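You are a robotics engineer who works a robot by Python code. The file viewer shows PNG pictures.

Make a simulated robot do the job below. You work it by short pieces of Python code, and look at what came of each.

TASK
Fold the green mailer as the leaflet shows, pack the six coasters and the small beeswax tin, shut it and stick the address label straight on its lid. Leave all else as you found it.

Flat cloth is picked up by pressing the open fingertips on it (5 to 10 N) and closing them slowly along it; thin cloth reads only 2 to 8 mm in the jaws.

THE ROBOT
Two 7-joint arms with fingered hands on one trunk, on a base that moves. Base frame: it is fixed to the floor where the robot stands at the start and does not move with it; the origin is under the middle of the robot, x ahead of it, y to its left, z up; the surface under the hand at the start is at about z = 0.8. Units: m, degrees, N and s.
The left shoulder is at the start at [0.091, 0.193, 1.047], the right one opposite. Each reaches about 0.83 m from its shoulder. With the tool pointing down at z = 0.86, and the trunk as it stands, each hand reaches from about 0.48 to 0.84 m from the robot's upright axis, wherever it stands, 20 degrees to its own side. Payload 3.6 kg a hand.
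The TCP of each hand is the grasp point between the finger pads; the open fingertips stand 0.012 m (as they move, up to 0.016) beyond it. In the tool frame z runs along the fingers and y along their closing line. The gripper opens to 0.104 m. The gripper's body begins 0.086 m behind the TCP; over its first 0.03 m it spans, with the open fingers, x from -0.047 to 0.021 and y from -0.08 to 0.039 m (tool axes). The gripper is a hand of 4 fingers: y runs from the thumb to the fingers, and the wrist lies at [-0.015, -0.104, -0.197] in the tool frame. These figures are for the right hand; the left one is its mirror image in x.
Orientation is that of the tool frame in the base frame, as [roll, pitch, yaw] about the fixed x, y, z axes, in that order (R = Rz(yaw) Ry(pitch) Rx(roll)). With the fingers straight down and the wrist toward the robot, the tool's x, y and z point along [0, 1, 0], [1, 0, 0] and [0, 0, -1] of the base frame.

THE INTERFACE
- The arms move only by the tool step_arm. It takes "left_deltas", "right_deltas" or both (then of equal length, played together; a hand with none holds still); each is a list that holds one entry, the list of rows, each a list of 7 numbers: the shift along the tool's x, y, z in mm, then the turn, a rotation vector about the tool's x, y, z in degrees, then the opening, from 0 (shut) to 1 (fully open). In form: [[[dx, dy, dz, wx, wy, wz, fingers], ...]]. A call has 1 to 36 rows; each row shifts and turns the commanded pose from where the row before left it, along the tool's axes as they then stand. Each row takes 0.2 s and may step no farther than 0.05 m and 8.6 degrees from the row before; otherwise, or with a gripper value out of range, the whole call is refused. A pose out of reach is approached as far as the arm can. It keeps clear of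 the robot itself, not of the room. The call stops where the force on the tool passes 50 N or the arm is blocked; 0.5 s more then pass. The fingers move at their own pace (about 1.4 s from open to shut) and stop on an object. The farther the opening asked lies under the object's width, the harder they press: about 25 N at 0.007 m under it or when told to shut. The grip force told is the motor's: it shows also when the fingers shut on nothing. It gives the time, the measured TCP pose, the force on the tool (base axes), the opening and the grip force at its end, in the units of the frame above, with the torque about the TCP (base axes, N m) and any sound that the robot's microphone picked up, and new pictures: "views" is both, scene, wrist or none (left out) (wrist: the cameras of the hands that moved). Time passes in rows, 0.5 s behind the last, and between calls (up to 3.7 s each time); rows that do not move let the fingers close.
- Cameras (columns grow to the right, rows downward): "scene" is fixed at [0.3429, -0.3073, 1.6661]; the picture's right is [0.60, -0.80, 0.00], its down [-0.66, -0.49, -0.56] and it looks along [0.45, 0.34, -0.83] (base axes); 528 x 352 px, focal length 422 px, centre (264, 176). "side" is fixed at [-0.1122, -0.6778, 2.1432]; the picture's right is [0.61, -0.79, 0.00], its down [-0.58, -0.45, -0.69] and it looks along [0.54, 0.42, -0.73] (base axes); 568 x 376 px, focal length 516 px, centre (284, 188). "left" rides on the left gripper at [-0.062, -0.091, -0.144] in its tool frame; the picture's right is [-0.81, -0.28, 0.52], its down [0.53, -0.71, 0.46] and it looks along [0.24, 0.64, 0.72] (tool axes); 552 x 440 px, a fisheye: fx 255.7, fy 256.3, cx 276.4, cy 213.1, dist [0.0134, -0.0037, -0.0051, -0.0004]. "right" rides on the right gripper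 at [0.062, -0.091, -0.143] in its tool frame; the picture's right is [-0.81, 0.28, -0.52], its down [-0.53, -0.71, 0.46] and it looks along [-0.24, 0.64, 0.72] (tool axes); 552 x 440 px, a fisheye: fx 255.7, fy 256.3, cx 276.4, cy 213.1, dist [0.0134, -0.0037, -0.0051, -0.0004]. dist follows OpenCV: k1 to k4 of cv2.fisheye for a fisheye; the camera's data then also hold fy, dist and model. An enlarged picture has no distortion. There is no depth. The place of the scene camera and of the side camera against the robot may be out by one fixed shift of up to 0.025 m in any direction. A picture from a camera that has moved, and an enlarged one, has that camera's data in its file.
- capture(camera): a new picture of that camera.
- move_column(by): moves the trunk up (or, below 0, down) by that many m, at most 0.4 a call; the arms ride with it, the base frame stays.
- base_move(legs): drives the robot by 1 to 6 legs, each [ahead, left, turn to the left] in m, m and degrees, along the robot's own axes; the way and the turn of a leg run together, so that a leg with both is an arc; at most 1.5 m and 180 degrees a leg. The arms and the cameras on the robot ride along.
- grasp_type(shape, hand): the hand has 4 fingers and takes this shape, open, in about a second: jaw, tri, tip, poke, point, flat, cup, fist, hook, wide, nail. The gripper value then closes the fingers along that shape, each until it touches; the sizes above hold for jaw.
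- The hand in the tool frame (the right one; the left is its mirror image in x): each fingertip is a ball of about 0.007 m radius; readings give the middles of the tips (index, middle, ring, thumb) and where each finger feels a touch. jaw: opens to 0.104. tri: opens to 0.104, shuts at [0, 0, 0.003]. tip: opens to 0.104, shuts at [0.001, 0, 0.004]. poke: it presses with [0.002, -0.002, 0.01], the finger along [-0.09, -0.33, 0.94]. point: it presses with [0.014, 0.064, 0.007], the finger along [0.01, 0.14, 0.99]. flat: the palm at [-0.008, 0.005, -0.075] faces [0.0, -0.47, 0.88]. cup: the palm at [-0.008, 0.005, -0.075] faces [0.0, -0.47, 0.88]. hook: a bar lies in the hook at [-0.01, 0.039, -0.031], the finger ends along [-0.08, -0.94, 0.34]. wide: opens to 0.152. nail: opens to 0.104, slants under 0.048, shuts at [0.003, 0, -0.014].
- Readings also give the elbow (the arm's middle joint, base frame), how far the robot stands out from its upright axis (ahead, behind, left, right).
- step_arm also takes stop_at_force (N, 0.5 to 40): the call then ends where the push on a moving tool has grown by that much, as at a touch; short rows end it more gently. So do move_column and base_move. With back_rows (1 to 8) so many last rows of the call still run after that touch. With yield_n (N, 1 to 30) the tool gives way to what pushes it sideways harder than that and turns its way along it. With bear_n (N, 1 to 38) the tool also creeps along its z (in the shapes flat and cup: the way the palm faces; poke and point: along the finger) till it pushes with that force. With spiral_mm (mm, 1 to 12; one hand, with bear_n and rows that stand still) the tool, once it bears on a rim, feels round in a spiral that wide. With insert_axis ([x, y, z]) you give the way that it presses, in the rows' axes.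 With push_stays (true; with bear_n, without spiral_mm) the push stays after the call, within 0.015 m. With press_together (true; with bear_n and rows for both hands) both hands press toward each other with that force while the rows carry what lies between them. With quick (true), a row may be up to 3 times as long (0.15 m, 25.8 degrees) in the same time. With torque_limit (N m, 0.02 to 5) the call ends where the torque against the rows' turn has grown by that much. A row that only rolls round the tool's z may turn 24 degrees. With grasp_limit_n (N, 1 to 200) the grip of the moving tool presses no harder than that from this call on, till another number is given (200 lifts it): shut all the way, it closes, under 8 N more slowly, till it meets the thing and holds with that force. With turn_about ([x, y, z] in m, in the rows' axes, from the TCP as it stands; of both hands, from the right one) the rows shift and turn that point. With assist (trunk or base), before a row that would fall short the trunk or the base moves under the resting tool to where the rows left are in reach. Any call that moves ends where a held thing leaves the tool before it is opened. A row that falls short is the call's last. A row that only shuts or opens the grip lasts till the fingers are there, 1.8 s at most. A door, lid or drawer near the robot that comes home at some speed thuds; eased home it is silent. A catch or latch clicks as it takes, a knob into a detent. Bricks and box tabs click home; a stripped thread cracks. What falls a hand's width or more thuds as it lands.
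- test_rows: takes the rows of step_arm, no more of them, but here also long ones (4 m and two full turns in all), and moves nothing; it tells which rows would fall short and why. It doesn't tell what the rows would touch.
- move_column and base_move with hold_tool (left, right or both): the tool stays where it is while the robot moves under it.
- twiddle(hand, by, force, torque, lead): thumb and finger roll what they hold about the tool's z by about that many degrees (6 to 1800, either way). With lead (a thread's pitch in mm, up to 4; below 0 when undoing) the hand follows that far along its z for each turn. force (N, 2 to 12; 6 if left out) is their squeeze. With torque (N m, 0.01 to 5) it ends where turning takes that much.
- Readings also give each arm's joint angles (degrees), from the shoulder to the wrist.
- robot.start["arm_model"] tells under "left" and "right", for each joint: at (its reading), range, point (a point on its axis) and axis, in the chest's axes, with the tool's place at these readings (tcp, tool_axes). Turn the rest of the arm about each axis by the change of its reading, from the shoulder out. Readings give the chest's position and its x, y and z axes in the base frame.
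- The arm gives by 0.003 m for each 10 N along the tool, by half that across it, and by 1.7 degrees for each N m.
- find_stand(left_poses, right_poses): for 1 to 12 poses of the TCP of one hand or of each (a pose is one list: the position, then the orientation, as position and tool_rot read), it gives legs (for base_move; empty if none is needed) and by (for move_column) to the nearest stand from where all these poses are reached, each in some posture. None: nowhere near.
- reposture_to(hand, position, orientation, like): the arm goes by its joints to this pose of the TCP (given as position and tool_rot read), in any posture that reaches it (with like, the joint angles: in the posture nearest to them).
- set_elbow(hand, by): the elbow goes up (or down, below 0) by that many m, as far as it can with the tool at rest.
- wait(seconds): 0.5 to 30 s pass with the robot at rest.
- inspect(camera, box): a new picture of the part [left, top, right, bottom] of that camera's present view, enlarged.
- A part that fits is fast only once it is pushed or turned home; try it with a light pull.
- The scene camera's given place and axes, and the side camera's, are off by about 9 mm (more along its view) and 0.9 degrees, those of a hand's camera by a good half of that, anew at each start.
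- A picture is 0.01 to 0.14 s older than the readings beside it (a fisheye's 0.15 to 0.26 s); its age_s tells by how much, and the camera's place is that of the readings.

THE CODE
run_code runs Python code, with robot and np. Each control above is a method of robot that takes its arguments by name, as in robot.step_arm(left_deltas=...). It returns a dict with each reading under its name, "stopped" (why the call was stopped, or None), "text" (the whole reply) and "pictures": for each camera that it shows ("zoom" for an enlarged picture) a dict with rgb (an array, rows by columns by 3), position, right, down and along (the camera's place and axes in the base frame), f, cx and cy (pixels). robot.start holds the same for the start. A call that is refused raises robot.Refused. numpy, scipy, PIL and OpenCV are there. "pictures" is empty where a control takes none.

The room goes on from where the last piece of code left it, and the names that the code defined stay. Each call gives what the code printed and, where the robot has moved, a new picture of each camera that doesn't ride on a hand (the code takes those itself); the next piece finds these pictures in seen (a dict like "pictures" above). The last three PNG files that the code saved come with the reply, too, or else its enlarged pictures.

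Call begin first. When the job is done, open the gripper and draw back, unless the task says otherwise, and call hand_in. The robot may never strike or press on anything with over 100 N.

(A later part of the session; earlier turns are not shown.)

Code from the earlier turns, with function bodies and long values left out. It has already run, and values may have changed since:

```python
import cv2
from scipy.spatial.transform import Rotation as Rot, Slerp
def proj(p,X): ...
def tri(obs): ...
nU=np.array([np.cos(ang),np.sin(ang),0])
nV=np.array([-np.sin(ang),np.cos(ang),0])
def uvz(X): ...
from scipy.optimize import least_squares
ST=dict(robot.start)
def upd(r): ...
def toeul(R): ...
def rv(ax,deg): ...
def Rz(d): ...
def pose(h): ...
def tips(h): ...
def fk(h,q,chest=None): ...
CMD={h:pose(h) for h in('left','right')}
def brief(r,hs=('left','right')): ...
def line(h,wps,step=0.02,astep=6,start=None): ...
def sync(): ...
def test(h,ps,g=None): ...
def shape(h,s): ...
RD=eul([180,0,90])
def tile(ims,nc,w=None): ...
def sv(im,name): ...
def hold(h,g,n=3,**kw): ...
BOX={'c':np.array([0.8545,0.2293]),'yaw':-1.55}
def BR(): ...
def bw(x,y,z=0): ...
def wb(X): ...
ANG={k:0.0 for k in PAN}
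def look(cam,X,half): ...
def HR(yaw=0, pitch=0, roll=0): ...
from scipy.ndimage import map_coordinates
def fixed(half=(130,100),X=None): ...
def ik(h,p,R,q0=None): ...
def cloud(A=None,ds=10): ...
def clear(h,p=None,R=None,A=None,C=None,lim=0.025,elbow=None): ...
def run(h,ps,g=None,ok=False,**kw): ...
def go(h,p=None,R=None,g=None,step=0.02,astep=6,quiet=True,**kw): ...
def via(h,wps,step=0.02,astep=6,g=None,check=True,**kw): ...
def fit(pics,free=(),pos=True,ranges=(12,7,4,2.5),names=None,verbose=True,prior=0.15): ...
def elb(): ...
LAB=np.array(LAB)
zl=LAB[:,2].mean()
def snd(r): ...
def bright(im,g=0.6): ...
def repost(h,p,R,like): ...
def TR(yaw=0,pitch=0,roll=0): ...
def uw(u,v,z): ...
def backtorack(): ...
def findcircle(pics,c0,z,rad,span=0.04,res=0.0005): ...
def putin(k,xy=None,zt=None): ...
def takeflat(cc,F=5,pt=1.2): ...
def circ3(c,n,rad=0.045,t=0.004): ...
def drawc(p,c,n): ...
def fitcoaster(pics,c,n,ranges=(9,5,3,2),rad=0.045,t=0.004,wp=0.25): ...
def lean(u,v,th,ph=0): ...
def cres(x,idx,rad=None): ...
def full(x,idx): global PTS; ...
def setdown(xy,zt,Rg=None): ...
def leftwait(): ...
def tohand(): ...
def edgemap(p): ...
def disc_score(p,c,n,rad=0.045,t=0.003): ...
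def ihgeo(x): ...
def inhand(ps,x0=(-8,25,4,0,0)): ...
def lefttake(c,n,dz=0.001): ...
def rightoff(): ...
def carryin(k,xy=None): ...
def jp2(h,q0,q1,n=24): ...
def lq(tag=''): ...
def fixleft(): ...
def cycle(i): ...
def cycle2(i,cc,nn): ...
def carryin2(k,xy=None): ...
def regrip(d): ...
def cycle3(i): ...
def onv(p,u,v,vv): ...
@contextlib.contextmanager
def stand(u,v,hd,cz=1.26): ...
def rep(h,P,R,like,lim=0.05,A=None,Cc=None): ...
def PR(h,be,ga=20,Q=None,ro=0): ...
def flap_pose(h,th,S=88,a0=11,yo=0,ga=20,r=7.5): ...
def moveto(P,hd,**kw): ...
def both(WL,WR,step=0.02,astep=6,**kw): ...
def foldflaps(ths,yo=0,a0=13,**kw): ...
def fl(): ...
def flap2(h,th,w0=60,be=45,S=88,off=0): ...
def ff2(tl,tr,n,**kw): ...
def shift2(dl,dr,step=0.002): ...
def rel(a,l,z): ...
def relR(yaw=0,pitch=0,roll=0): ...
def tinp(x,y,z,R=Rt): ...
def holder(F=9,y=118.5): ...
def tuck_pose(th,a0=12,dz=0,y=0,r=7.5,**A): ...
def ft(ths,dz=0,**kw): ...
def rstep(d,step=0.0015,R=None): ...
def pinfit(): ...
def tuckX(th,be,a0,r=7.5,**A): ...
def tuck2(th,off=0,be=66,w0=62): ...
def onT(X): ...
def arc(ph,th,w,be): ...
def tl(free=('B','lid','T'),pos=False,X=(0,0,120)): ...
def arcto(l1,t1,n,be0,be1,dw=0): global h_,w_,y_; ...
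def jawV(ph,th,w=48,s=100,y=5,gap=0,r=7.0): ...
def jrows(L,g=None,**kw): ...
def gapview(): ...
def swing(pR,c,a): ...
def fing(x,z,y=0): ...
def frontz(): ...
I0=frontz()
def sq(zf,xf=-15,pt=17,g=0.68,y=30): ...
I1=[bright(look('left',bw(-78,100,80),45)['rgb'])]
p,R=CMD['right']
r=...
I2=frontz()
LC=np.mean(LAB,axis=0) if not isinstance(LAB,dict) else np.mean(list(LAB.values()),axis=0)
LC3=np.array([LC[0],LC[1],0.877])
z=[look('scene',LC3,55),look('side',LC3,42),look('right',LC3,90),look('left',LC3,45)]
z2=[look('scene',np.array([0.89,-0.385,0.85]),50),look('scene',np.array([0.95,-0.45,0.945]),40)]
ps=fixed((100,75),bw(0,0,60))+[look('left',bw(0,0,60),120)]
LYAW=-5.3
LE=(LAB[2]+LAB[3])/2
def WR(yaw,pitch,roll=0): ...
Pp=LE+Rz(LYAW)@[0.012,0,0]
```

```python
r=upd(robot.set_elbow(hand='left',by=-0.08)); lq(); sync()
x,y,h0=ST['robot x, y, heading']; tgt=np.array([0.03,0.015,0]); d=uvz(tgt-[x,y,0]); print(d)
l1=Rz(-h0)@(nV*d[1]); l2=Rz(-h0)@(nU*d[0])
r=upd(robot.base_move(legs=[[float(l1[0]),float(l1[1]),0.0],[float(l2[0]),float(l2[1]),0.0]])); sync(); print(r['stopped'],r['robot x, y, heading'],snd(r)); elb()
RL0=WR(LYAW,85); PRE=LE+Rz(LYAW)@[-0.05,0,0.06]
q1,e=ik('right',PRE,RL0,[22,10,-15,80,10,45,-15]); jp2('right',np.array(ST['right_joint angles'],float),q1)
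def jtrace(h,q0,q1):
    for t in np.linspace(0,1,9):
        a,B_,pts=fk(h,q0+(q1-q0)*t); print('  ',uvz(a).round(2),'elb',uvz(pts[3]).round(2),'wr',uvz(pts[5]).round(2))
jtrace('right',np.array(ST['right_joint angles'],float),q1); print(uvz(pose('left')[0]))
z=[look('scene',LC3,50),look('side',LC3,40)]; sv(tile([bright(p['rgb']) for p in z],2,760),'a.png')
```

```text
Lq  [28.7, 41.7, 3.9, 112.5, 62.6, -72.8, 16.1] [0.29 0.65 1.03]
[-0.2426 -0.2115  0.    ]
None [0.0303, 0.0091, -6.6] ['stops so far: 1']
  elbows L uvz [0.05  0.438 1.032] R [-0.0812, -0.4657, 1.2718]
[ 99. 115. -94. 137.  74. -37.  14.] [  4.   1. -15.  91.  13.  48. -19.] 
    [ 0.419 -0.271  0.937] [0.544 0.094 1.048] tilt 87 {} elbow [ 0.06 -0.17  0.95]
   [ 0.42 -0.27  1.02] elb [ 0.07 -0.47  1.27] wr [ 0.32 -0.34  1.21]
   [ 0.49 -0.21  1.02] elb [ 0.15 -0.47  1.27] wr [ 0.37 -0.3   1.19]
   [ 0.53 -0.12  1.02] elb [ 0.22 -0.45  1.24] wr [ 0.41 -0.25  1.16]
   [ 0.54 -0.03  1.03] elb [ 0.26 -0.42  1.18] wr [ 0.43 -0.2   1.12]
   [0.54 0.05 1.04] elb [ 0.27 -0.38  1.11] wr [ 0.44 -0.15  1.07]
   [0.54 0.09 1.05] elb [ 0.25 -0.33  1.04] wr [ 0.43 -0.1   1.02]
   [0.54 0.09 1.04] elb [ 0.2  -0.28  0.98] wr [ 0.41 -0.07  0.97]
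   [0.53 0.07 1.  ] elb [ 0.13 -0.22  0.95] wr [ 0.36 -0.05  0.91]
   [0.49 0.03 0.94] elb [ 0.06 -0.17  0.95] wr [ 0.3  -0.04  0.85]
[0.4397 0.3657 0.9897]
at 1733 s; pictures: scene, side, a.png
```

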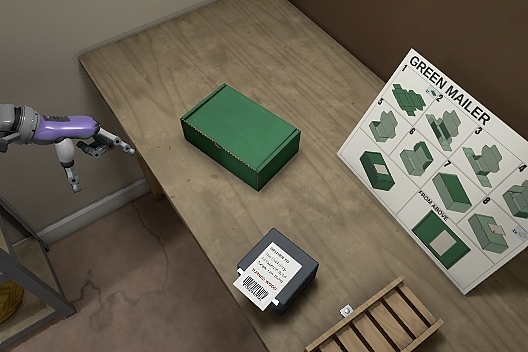

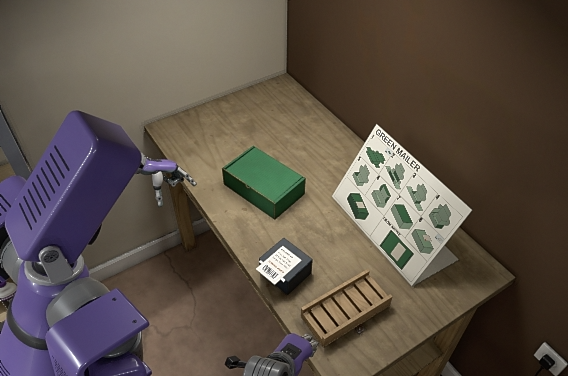

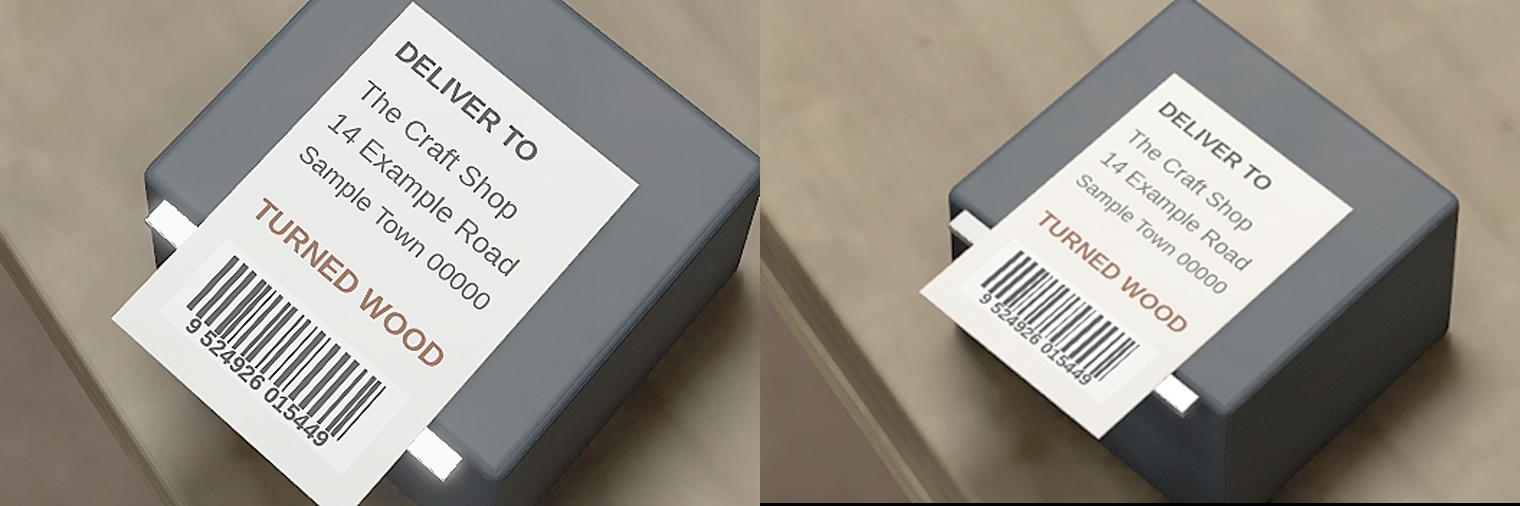

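```python
shape('right','tri')
repost('right',PRE,RL0,[10,10,-20,90,18,48,-22])
r=via('right',[(LE+Rz(LYAW)@[-0.04,0,0.0],RL0)],0.012,g=0.3); print(ST['right_joint angles'],ST['right_fingertips'],clear('right',lim=0.04))
via('left',[(uw(0.50,0.25,0.98),TR(-45,10,-10))],0.02); lq()
zl=[look('scene',LC3,55),look('side',LC3,42),look('right',LE+[0.02,0,0],75),look('left',LC3,60)]
def drawq(p,Q,col=(255,0,255)):
    im=bright(p['rgb']).copy(); cv2.polylines(im,[np.round(proj(p,Q)*16).astype(np.int32)],True,col,1,cv2.LINE_AA,4); return im
sv(tile([drawq(p,LAB) for p in zl],2,760),'a.png')
```

```text
q0 [ 98.6 115.3 -93.6 136.6  73.8 -37.1  14.4] q1 [  5.   4. -19.  91.  20.  49. -24.] 0.0
tcp range [-496. -550.  136.] [-288. -232.  235.] {}
Traceback (most recent call last):
  File "code186", line 2, in <module>
    repost('right',PRE,RL0,[10,10,-20,90,18,48,-22])
    ~~~~~~^^^^^^^^^^^^^^^^^^^^^^^^^^^^^^^^^^^^^^^^^^
  File "code78", line 3, in repost
    r=upd(robot.reposture_to(hand=h,position=[float(x) for x in p],orientation=[float(x) for x in toeul(R)],like=[float(x) for x in q1])); CMD[h]=pose(h); brief(r,[h]); return r
          ~~~~~~~~~~~~~~~~~~^^^^^^^^^^^^^^^^^^^^^^^^^^^^^^^^^^^^^^^^^^^^^^^^^^^^^^^^^^^^^^^^^^^^^^^^^^^^^^^^^^^^^^^^^^^^^^^^^^^^^^^^^^^^
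Refused: it found no way there; nothing moved
at 1736 s; pictures: scene, side
```

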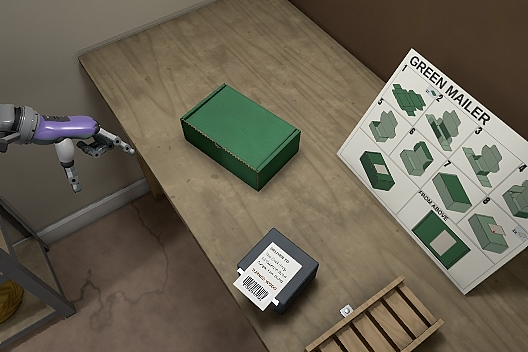

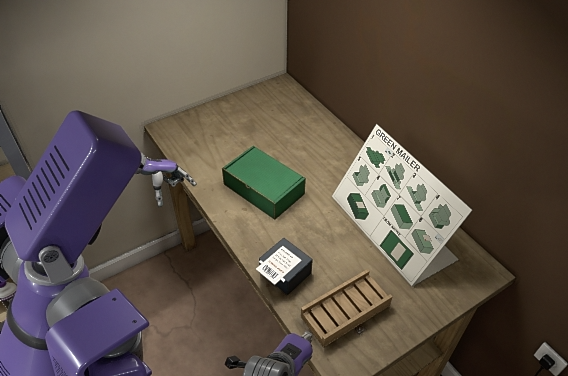

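```python
def tryrepost(h,P,R,likes):
    for like in likes:
        q1,e=ik(h,P,R,like)
        if e>3: print('ik',e); continue
        jp2(h,np.array(ST[h+'_joint angles'],float),q1)
        try:
            r=upd(robot.reposture_to(hand=h,position=[float(x) for x in P],orientation=[float(x) for x in toeul(R)],like=[float(x) for x in q1])); CMD[h]=pose(h); brief(r,[h]); return True
        except robot.Refused as ex: print(ex)
    return False
ok=tryrepost('right',uw(0.47,-0.15,1.0),WR(0,65),[[25,35,-40,110,50,35,-50],[35,50,-50,110,70,45,-70]])
if ok:
    print(test('right',line('right',[(PRE,RL0),(LE+Rz(LYAW)@[-0.04,0,0.0],RL0),(Pp,RL0)],0.03,8)))
```

```text
[ 99. 115. -94. 137.  74. -37.  14.] [-21.  46.  -2. 128.  76.  32. -43.] 
    [ 0.419 -0.271  1.   ] [ 0.475 -0.001  1.033] tilt 65 {} elbow [ 0.04 -0.4   1.07]
  right p [0.3965, -0.2944, 0.9999] e [115.0, 0.3, 90.1] F [-0.5, 0.1, 0.4] w 0.0977 gf 0.2 q [-21.4, 45.4, -1.2, 127.9, 74.7, 30.7, -42.6]
  >> ['stops so far: 1']
every row is in reach
right fingertips at the last pose, as now bent (base frame): [[0.547, -0.131, 0.935], [0.547, -0.149, 0.936], [0.481, -0.158, 0.875], [0.534, -0.138, 0.818]]
at 1742 s; pictures: scene, side
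```

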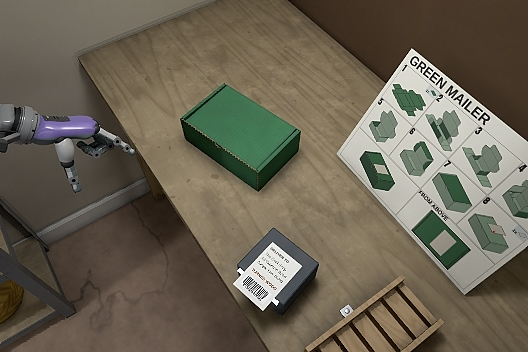

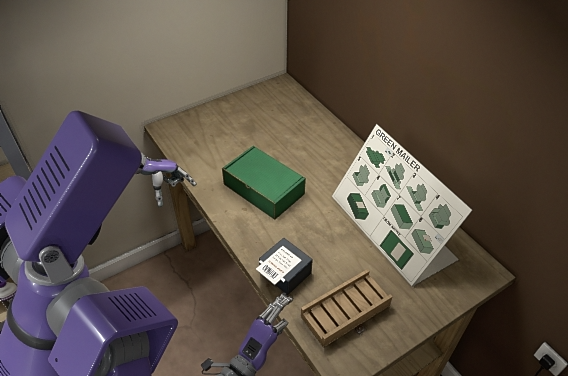

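```python
r=via('right',[(PRE+Rz(LYAW)@[-0.01,0,0],RL0),(LE+Rz(LYAW)@[-0.04,0,0.0],RL0)],0.018,5,g=0.3); print(ST['right_joint angles'],ST['right_fingertips'],clear('right',lim=0.04))
via('left',[(uw(0.50,0.25,0.98),TR(-45,10,-10))],0.02); lq()
zl=[look('scene',LC3,55),look('side',LC3,42),look('right',LE+[0.02,0,0],75),look('left',LC3,60)]
def drawq(p,Q,col=(255,0,255)):
    im=bright(p['rgb']).copy(); cv2.polylines(im,[np.round(proj(p,Q)*16).astype(np.int32)],True,col,1,cv2.LINE_AA,4); return im
sv(tile([drawq(p,LAB) for p in zl],2,760),'a.png')
```

```text
[17.0, 12.2, -36.8, 72.2, 39.1, 66.2, -31.3] [[0.0079, 0.0231, 0.0044], [-0.0089, 0.0226, 0.0037], [-0.0249, -0.0076, -0.0552], [0.0002, -0.0233, 0.0033]] {}
  Lq  [54.3, 31.5, -21.3, 93.4, 74.7, -79.6, -28.1] [0.17 0.41 1.05]
at 1751 s; pictures: scene, side, a.png
```

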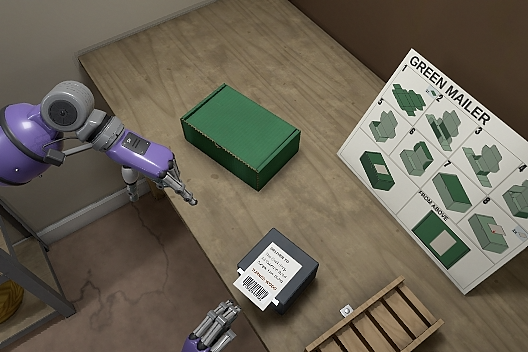

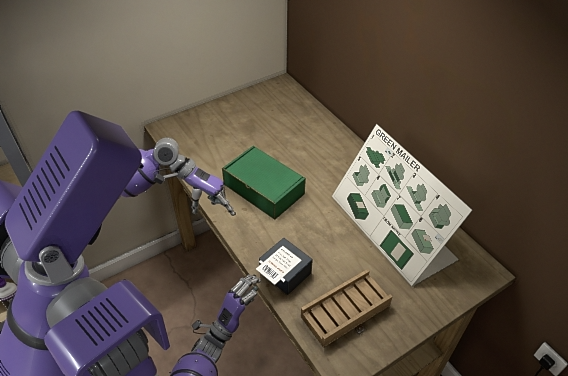

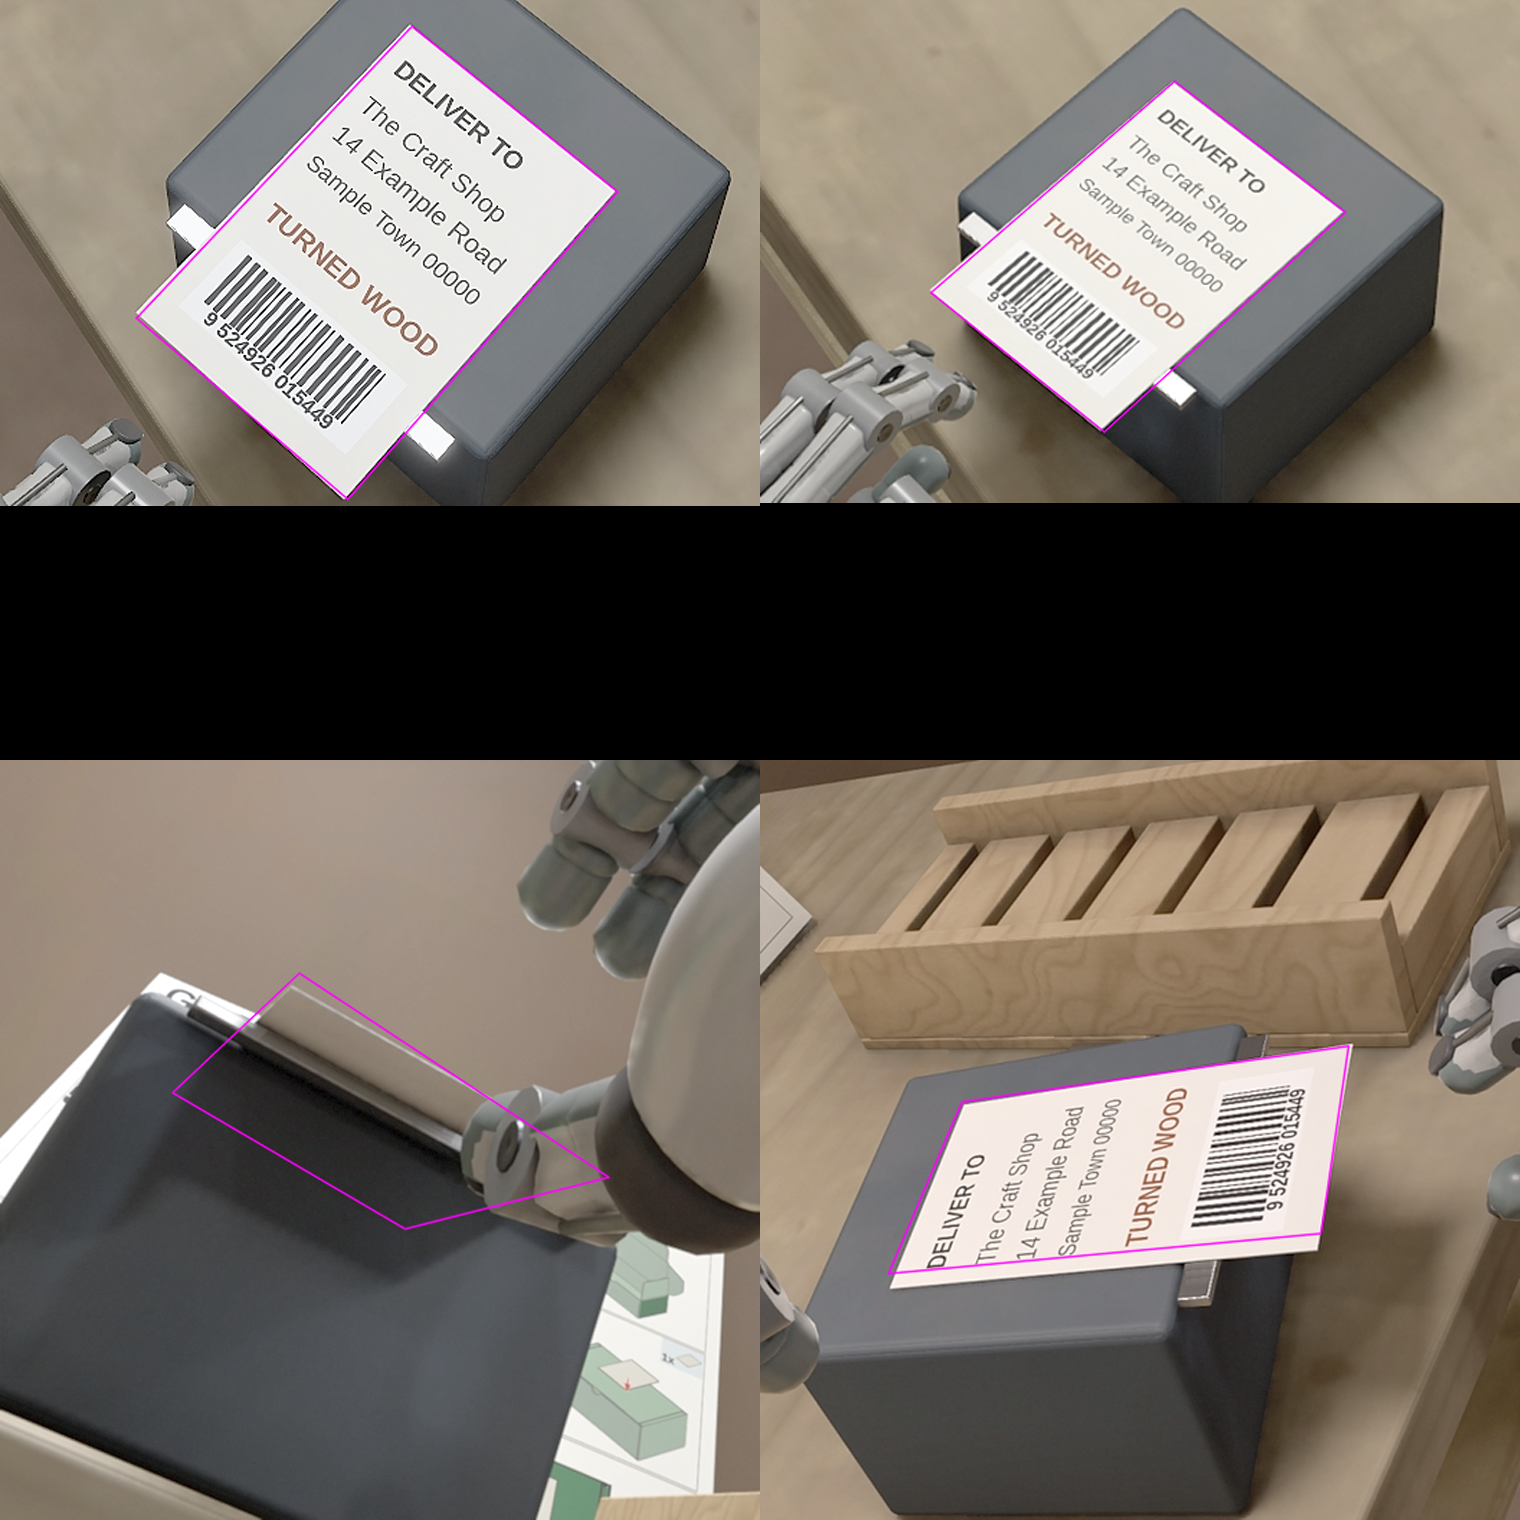

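```python
obs={'TL':[(0,409,24),(1,414,81),(3,130,527)],'TR':[(0,616,191),(1,584,212),(3,202,343)],'BR':[(0,345,498),(1,341,431),(3,592,284)],'BL':[(0,135,315),(1,170,291),(3,557,490),(2,291,227)]}
Q=[]
for k,o in obs.items():
    X,e=tri([(zl[i],u*zl[i]['rgb'].shape[1]/760,v*zl[i]['rgb'].shape[1]/760) for i,u,v in o]); Q.append(X); print(k,X.round(4),e)
Q=np.array(Q); print([np.linalg.norm(Q[i]-Q[(i+1)%4]).round(4) for i in range(4)])
LL,LWd=0.1135,0.0755
def labq(c,R,L=None,W=None):
    L=L or LL; W=W or LWd; return c+np.array([[L/2,W/2,0],[L/2,-W/2,0],[-L/2,-W/2,0],[-L/2,W/2,0]])@R.T
def fitlabel(pics,c,R,ranges=(6,3,2,1.2),size=False,fixplane=False,wp=0.05):
    x=np.zeros(8); ts=np.linspace(0.06,0.94,24)
    def geo(x):
        if fixplane: x=x*[1,1,0,0,0,1,1,1]
        return c+R@x[:3]/1000,R@Rot.from_rotvec(np.radians(x[3:6])).as_matrix(),LL+(x[6]/1000 if size else 0),LWd+(x[7]/1000 if size else 0)
    def pts(x,dt=0):
        q=labq(*geo(x)); return np.concatenate([q[i]+(ts+dt)[:,None]*(q[(i+1)%4]-q[i]) for i in range(4)])
    for rg in ranges:
        D=[]
        for p in pics:
            X=pts(x); uv=proj(p,X); t=proj(p,pts(x,0.01))-uv; t/=np.linalg.norm(t,axis=1)[:,None]; nr=np.c_[-t[:,1],t[:,0]]
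            nr*=np.sign(((uv-proj(p,geo(x)[0]))*nr).sum(1))[:,None]
            sc=p['f']/((X-p['position'])@p['along'])/1000; s=np.linspace(-rg,rg,49); Qs=uv[:,None]+nr[:,None]*(s[None,:,None]*sc[:,None,None])
            if 'mn' not in p: p['mn']=cv2.GaussianBlur(p['rgb'].astype(np.float32).min(2),(0,0),0.8)
            L=p['mn']; g=lambda Z:map_coordinates(L,[Z[...,1],Z[...,0]],order=1,mode='nearest'); dl=nr[:,None]*1.5
            wh=np.percentile(g(proj(p,0.9*(X-geo(x)[0])+geo(x)[0])),70)
            a,b=g(Qs-dl),g(Qs+dl); G=(a-b)*(g(Qs-2*dl)>0.8*wh); j=G.argmax(1); H,W=L.shape
            ok=(G.max(1)>0.15*wh)&(j>0)&(j<48)&(uv.min(1)>3)&(uv[:,0]<W-3)&(uv[:,1]<H-3); D.append((p,ok,Qs[np.arange(len(X)),j],nr,sc))
        fs=max(0.3,rg/5)
        def f(x):
            X=pts(x); e=np.concatenate([(((proj(p,X)-q)*nr).sum(1)/sc)[ok] for p,ok,q,nr,sc in D]); return np.r_[np.sign(e)*fs*np.sqrt(np.log1p((e/fs)**2)),x*wp*fs]
        s_=least_squares(f,x,max_nfev=25); x=s_.x
    c2,R2,L2,W2=geo(x); print(' label',c2.round(4),'rpy',np.round(toeul(R2),2),round(L2,4),round(W2,4),'n',[int(d[1].sum()) for d in D],'rms',s_.fun.std().round(2)); return c2,R2
Lc,LR=fitlabel([zl[0],zl[1],zl[3]],Q.mean(0),Rz(LYAW),size=True)
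Lc,LR=fitlabel([zl[0],zl[1],zl[3]],Lc,Rz(toeul(LR)[2]),size=True,fixplane=True)
sv(tile([drawq(p,labq(Lc,LR)) for p in zl],2,640),'a.png')
```

```text
TL [ 0.6429 -0.1109  0.8761] [0.0002, 0.0006, 0.0007]
TR [ 0.636  -0.1865  0.8759] [0.0001, 0.0001, 0.0001]
BR [ 0.523  -0.1756  0.8751] [0.0005, 0.0001, 0.0004]
BL [ 0.5294 -0.1009  0.8757] [0.0004, 0.0006, 0.0009, 0.0014]
[np.float64(0.0759), np.float64(0.1135), np.float64(0.075), np.float64(0.1139)]
 label [ 0.5829 -0.1429  0.8758] rpy [ 0.06 -0.02 -5.39] 0.1138 0.0758 n [93, 92, 96] rms 0.16
 label [ 0.5829 -0.1429  0.8758] rpy [ 0.   0.  -5.4] 0.1138 0.0758 n [93, 92, 96] rms 0.16
at 1751 s; pictures: a.png
```

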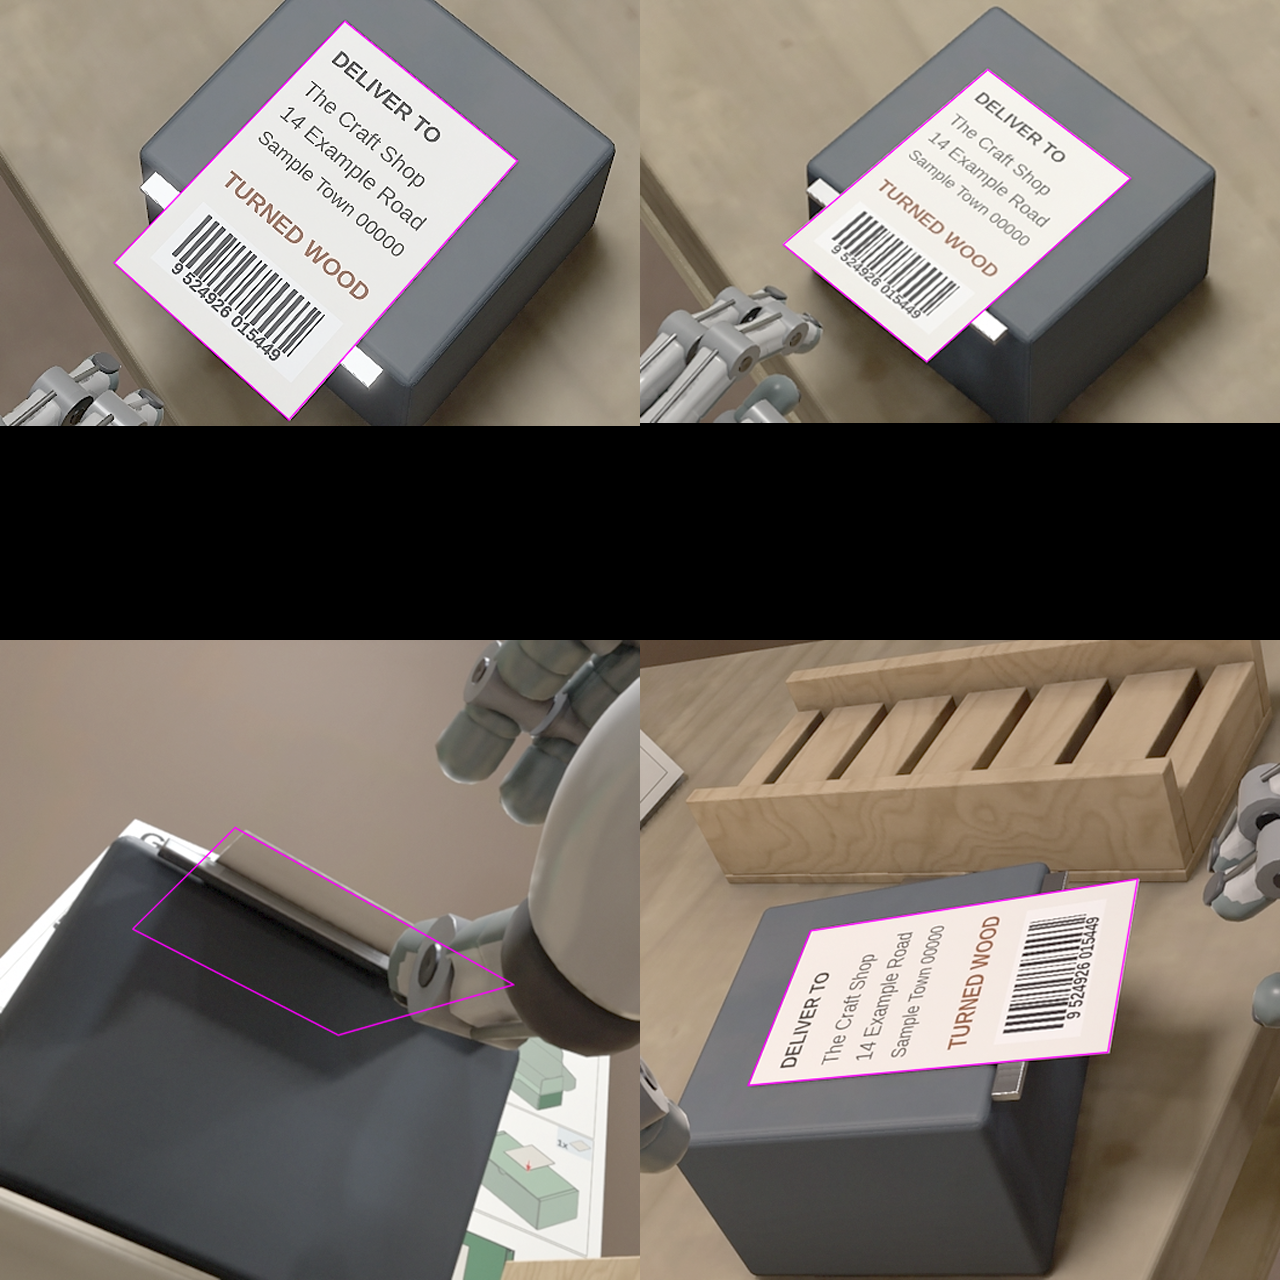

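```python
LL,LWd=0.114,0.076; LYAW=-5.4; RL0=WR(LYAW,88); ax=Rz(LYAW)@[1,0,0.]
LE=Lc-ax*LL/2; Pp=LE+ax*0.007+[0,0,0.0]
go('right',Pp-ax*0.028,RL0,g=0.16,step=0.008,astep=2); r=hold('right',None,2); print((tips('right')-LE).round(4),ST['right_fingertips'])
dz=(tips('right')[:2,2].mean()+tips('right')[3,2])/2-(Lc[2]-0.0003); print(dz); Pp=Pp-[0,0,np.clip(dz,-0.003,0.003)]
r=run('right',line('right',[(Pp,RL0)],0.003),stop_at_force=1.5,quiet=True); print(r['stopped'],r.get('right_touch'),(tips('right')-LE).round(4))
zl=[look('scene',LC3,55),look('side',LC3,42),look('right',LE+[0.02,0,0],75),look('left',LC3,70)]
sv(tile([bright(p['rgb']) for p in zl],2,640),'a.png')
```

```text
[[-0.0142  0.0108  0.0161]
 [-0.0163 -0.006   0.0157]
 [-0.0774 -0.0154 -0.0051]
 [-0.0177  0.0034 -0.0161]] [[0.0081, 0.016, 0.0044], [-0.0088, 0.0157, 0.0039], [-0.0241, -0.0072, -0.0552], [0.0002, -0.0162, 0.0028]]
0.00021907979623003726
None None [[ 0.0137  0.0092  0.0181]
 [ 0.0116 -0.0075  0.0177]
 [-0.0494 -0.017  -0.0034]
 [ 0.0104  0.0018 -0.0141]]
at 1757 s; pictures: scene, side, a.png
```

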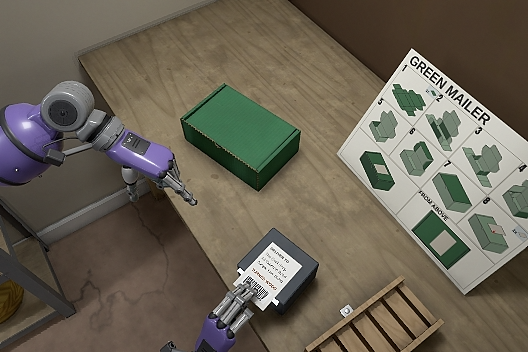

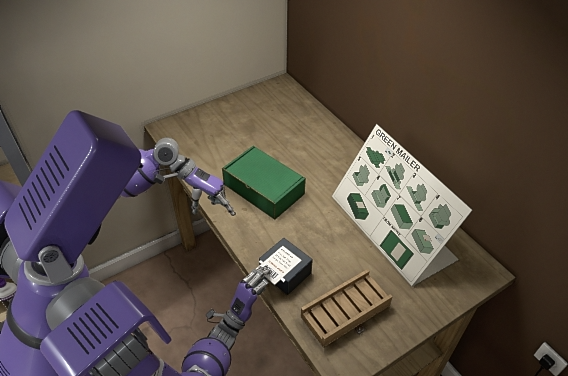

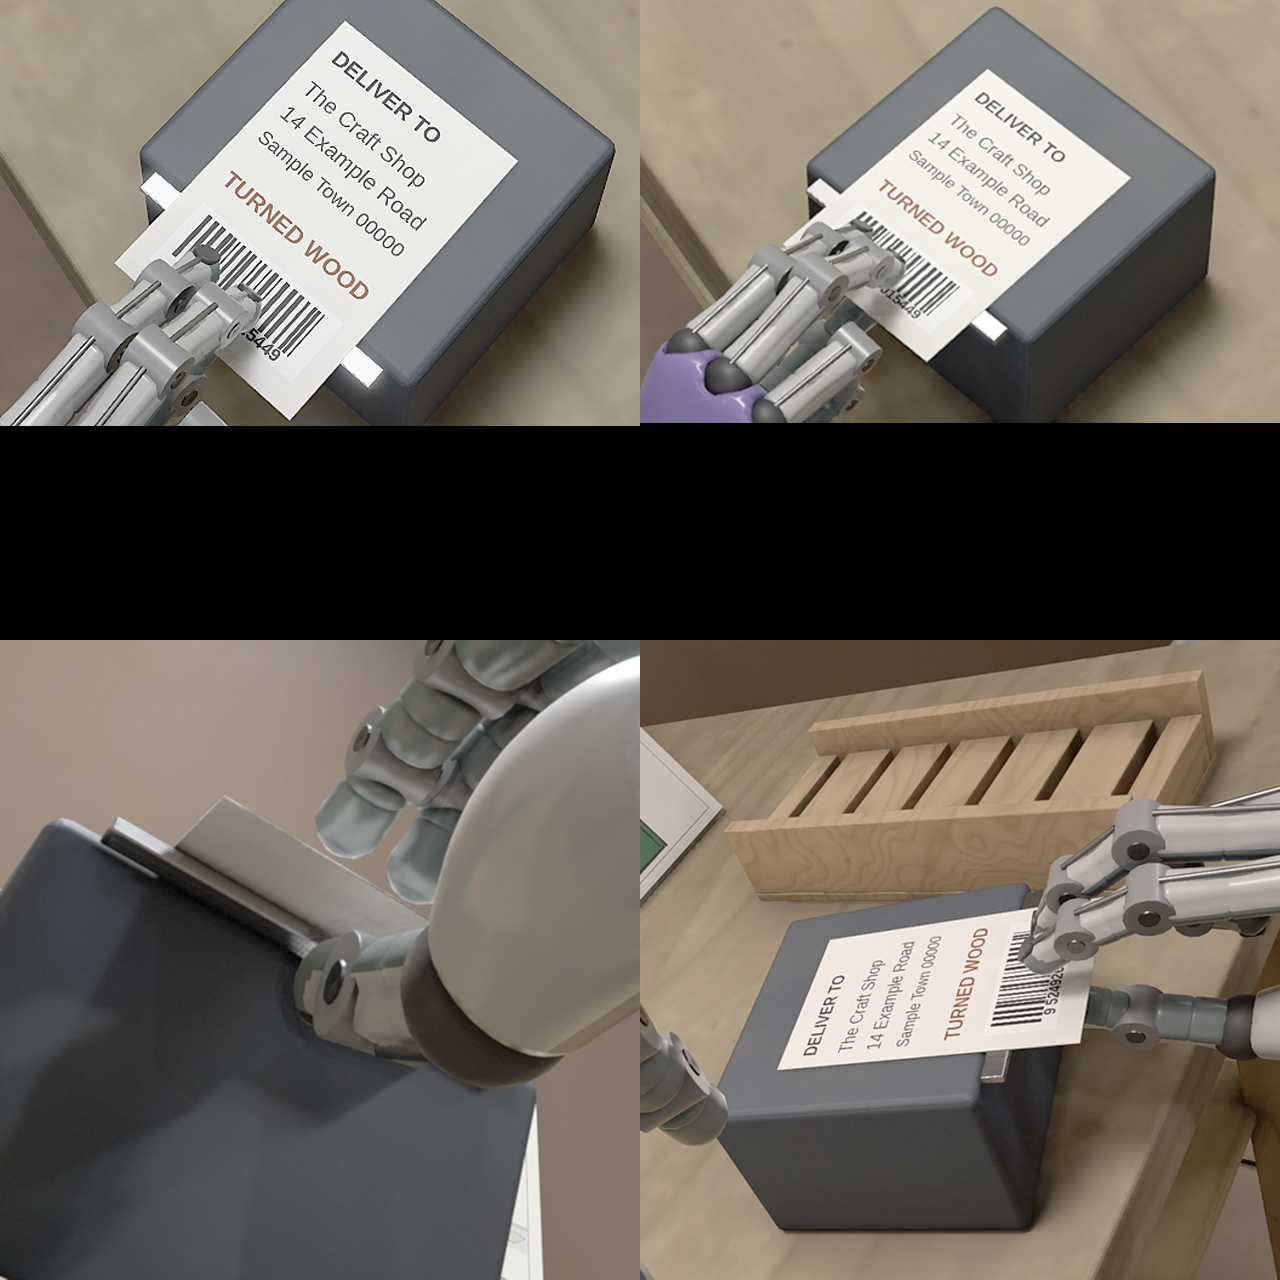

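```python
go('right',CMD['right'][0]-[0,0,0.001],step=0.001)
r=hold('right',0.0,5,grasp_limit_n=12,ok=True); print(r['right_gripper_width'],r['right_finger_force'],r.get('right_touch'),r['right_fingertips'],r.get('right_mean force'),r['right_wrist_force'],snd(r))
def lv(X,h=(55,42,80,75)):
    return [look('scene',X,h[0]),look('side',X,h[1]),look('right',X,h[2]),look('left',X,h[3])]
zl=lv(LC3); c1,R1=fitlabel([zl[0],zl[1],zl[3]],Lc,LR)
sv(tile([bright(p['rgb']) for p in zl],2,560),'a.png')
```

```text
0.0 11.7 [[0.0085, -0.0007, 0.0032], [-0.0082, 0.0, 0.0038], None, [0.0004, -0.0013, 0.0012]] [[0.0078, 0.0037, 0.0028], [-0.0081, 0.0051, 0.0033], [-0.0252, -0.0063, -0.0617], [-0.0002, -0.0061, 0.0021]] [0.31, 0.21, 0.2] [1.6, 0.2, -0.4] ['stops so far: 1']
 label [ 0.5828 -0.1429  0.876 ] rpy [ 0.09  0.25 -5.37] 0.114 0.076 n [78, 75, 73] rms 0.15
at 1762 s; pictures: scene, side, a.png
```

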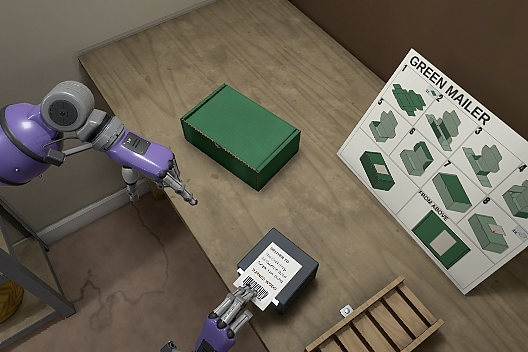

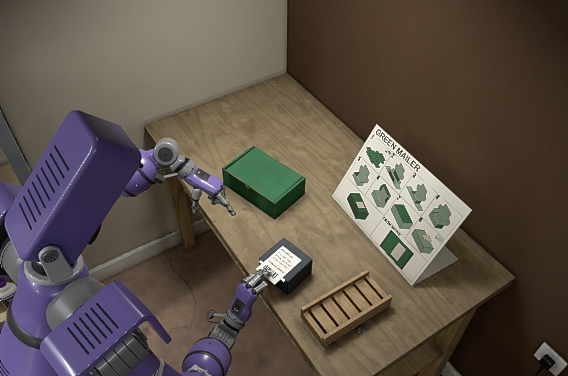

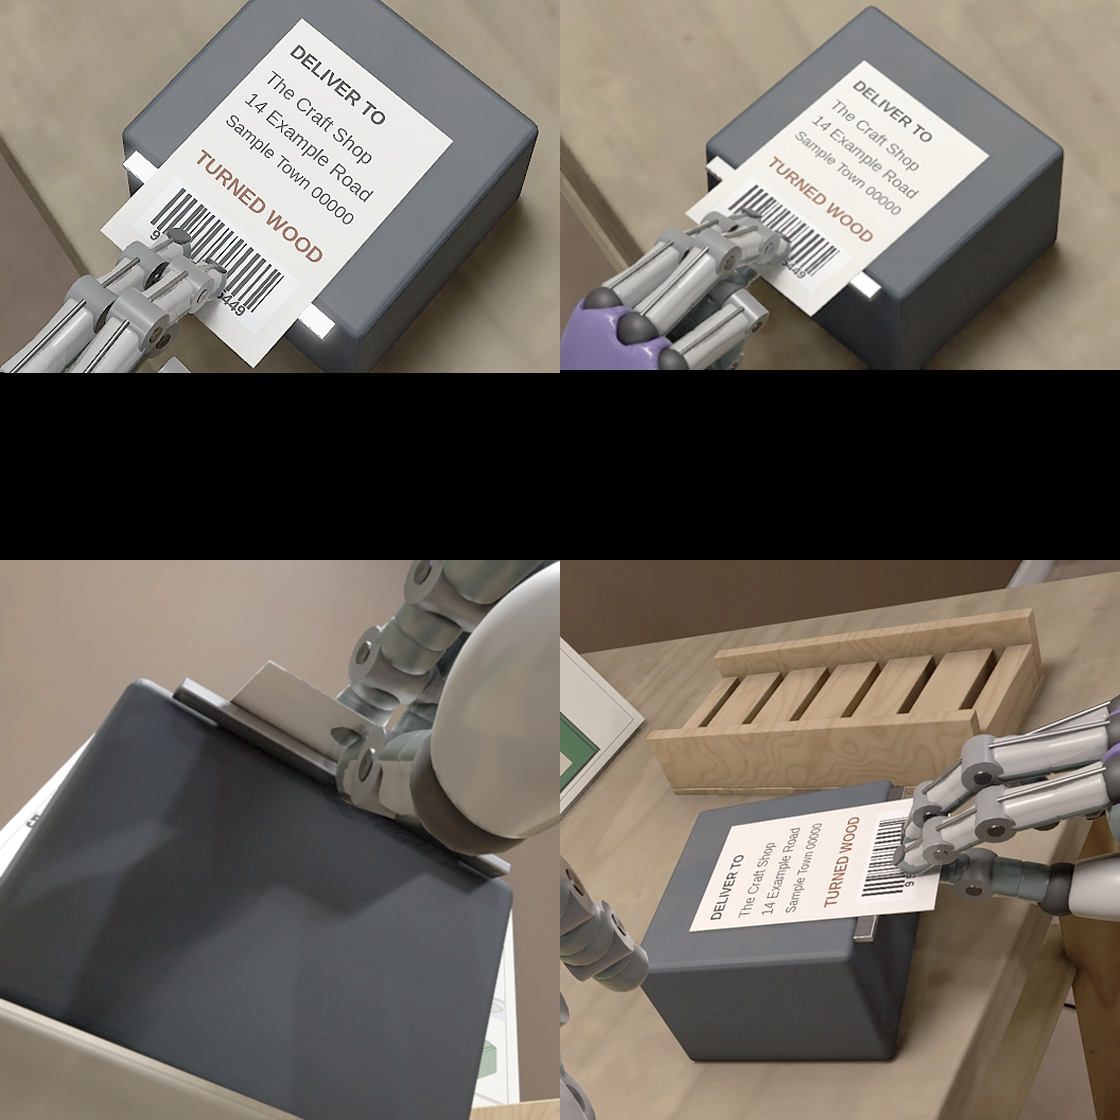

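```python
import inspect as _insp
print(pose('right'), pose('left'))
print(Lc, LR, LYAW, ax, LE, LL, LWd)
print(BOX, ANG)
print(ST.keys() if hasattr(ST,'keys') else ST)
```

```text
(array([ 0.5338, -0.136 ,  0.876 ]), array([[ 0.0924,  0.0324,  0.9952],
       [ 0.9957, -0.01  , -0.0921],
       [ 0.007 ,  0.9994, -0.0332]])) (array([0.5543, 0.0739, 0.9797]), array([[ 0.8965,  0.4362, -0.0778],
       [ 0.4105, -0.8838, -0.2247],
       [-0.1668,  0.1695, -0.9713]]))
[ 0.5829 -0.1429  0.8758] [[ 0.9956  0.094   0.    ]
 [-0.094   0.9956  0.    ]
 [ 0.      0.      1.    ]] -5.4 [ 0.9956 -0.0941  0.    ] [ 0.5261 -0.1375  0.8758] 0.114 0.076
{'c': array([0.8398, 0.1248]), 'yaw': -3.7518067930799006} {'base': 0, 'F': np.float64(88.73986404071097), 'B': np.float64(90.43045510692595), 'lid': np.float64(92.62025559683364), 'T': 89, 'Fl': 90, 'Bl': 90, 'Wl': 98, 'Sl': 90, 'Rl': 90, 'Il': 90, 'Fr': 90, 'Br': 90, 'Wr': 95, 'Sr': np.float64(91.05524697838362), 'Rr': 90, 'Ir': 90}
dict_keys(['stopped', 'text', 'time', 'left_position', 'left_tool_rot', 'left_wrist_force', 'left_ft_torque', 'left_gripper_width', 'left_finger_force', 'left_shape', 'left_fingertips', 'left_joint angles', 'left_elbow', 'right_position', 'right_tool_rot', 'right_wrist_force', 'right_ft_torque', 'right_gripper_width', 'right_finger_force', 'right_shape', 'right_fingertips', 'right_joint angles', 'right_elbow', 'trunk travel left (down, up)', 'robot x, y, heading', 'stands out', 'chest position', 'chest axes', 'pictures', 'arm_model', "left joints allow a turn about the tool's z of", "right joints allow a turn about the tool's z of", 'left_mean force', 'right_mean force', 'right_touch', 'stopped in row 13 (right hand)', 'left_touch', 'stopped in row 9 (left hand)', 'left_still pressing with', 'stopped in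 row 6 (left hand)', 'stopped in row 7 (right hand)', 'stopped in row 6 (right hand)', 'stopped in row 7 (left hand)', 'right hand out of reach, approached as far as the arm can', 'stopped in row 8 (right hand)', 'right_still pressing with', 'left hand out of reach, approached as far as the arm can', 'stopped in row 8 (left hand)', 'stopped in row 4 (left hand)', 'stopped in row 11 (right hand)', 'heard', 'stopped in row 5 (right hand)', 'stopped in row 11 (left hand)', 'stopped in row 9 (right hand)', 'stopped in row 5 (left hand)', 'stopped in row 10 (left hand)', 'stopped in row 2 (left hand)', 'stopped in row 4 (right hand)', 'stops so far', 'stopped in leg 1', 'stopped in row 12 (left hand)'])
at 1762 s; pictures: none, as the robot has not moved
```

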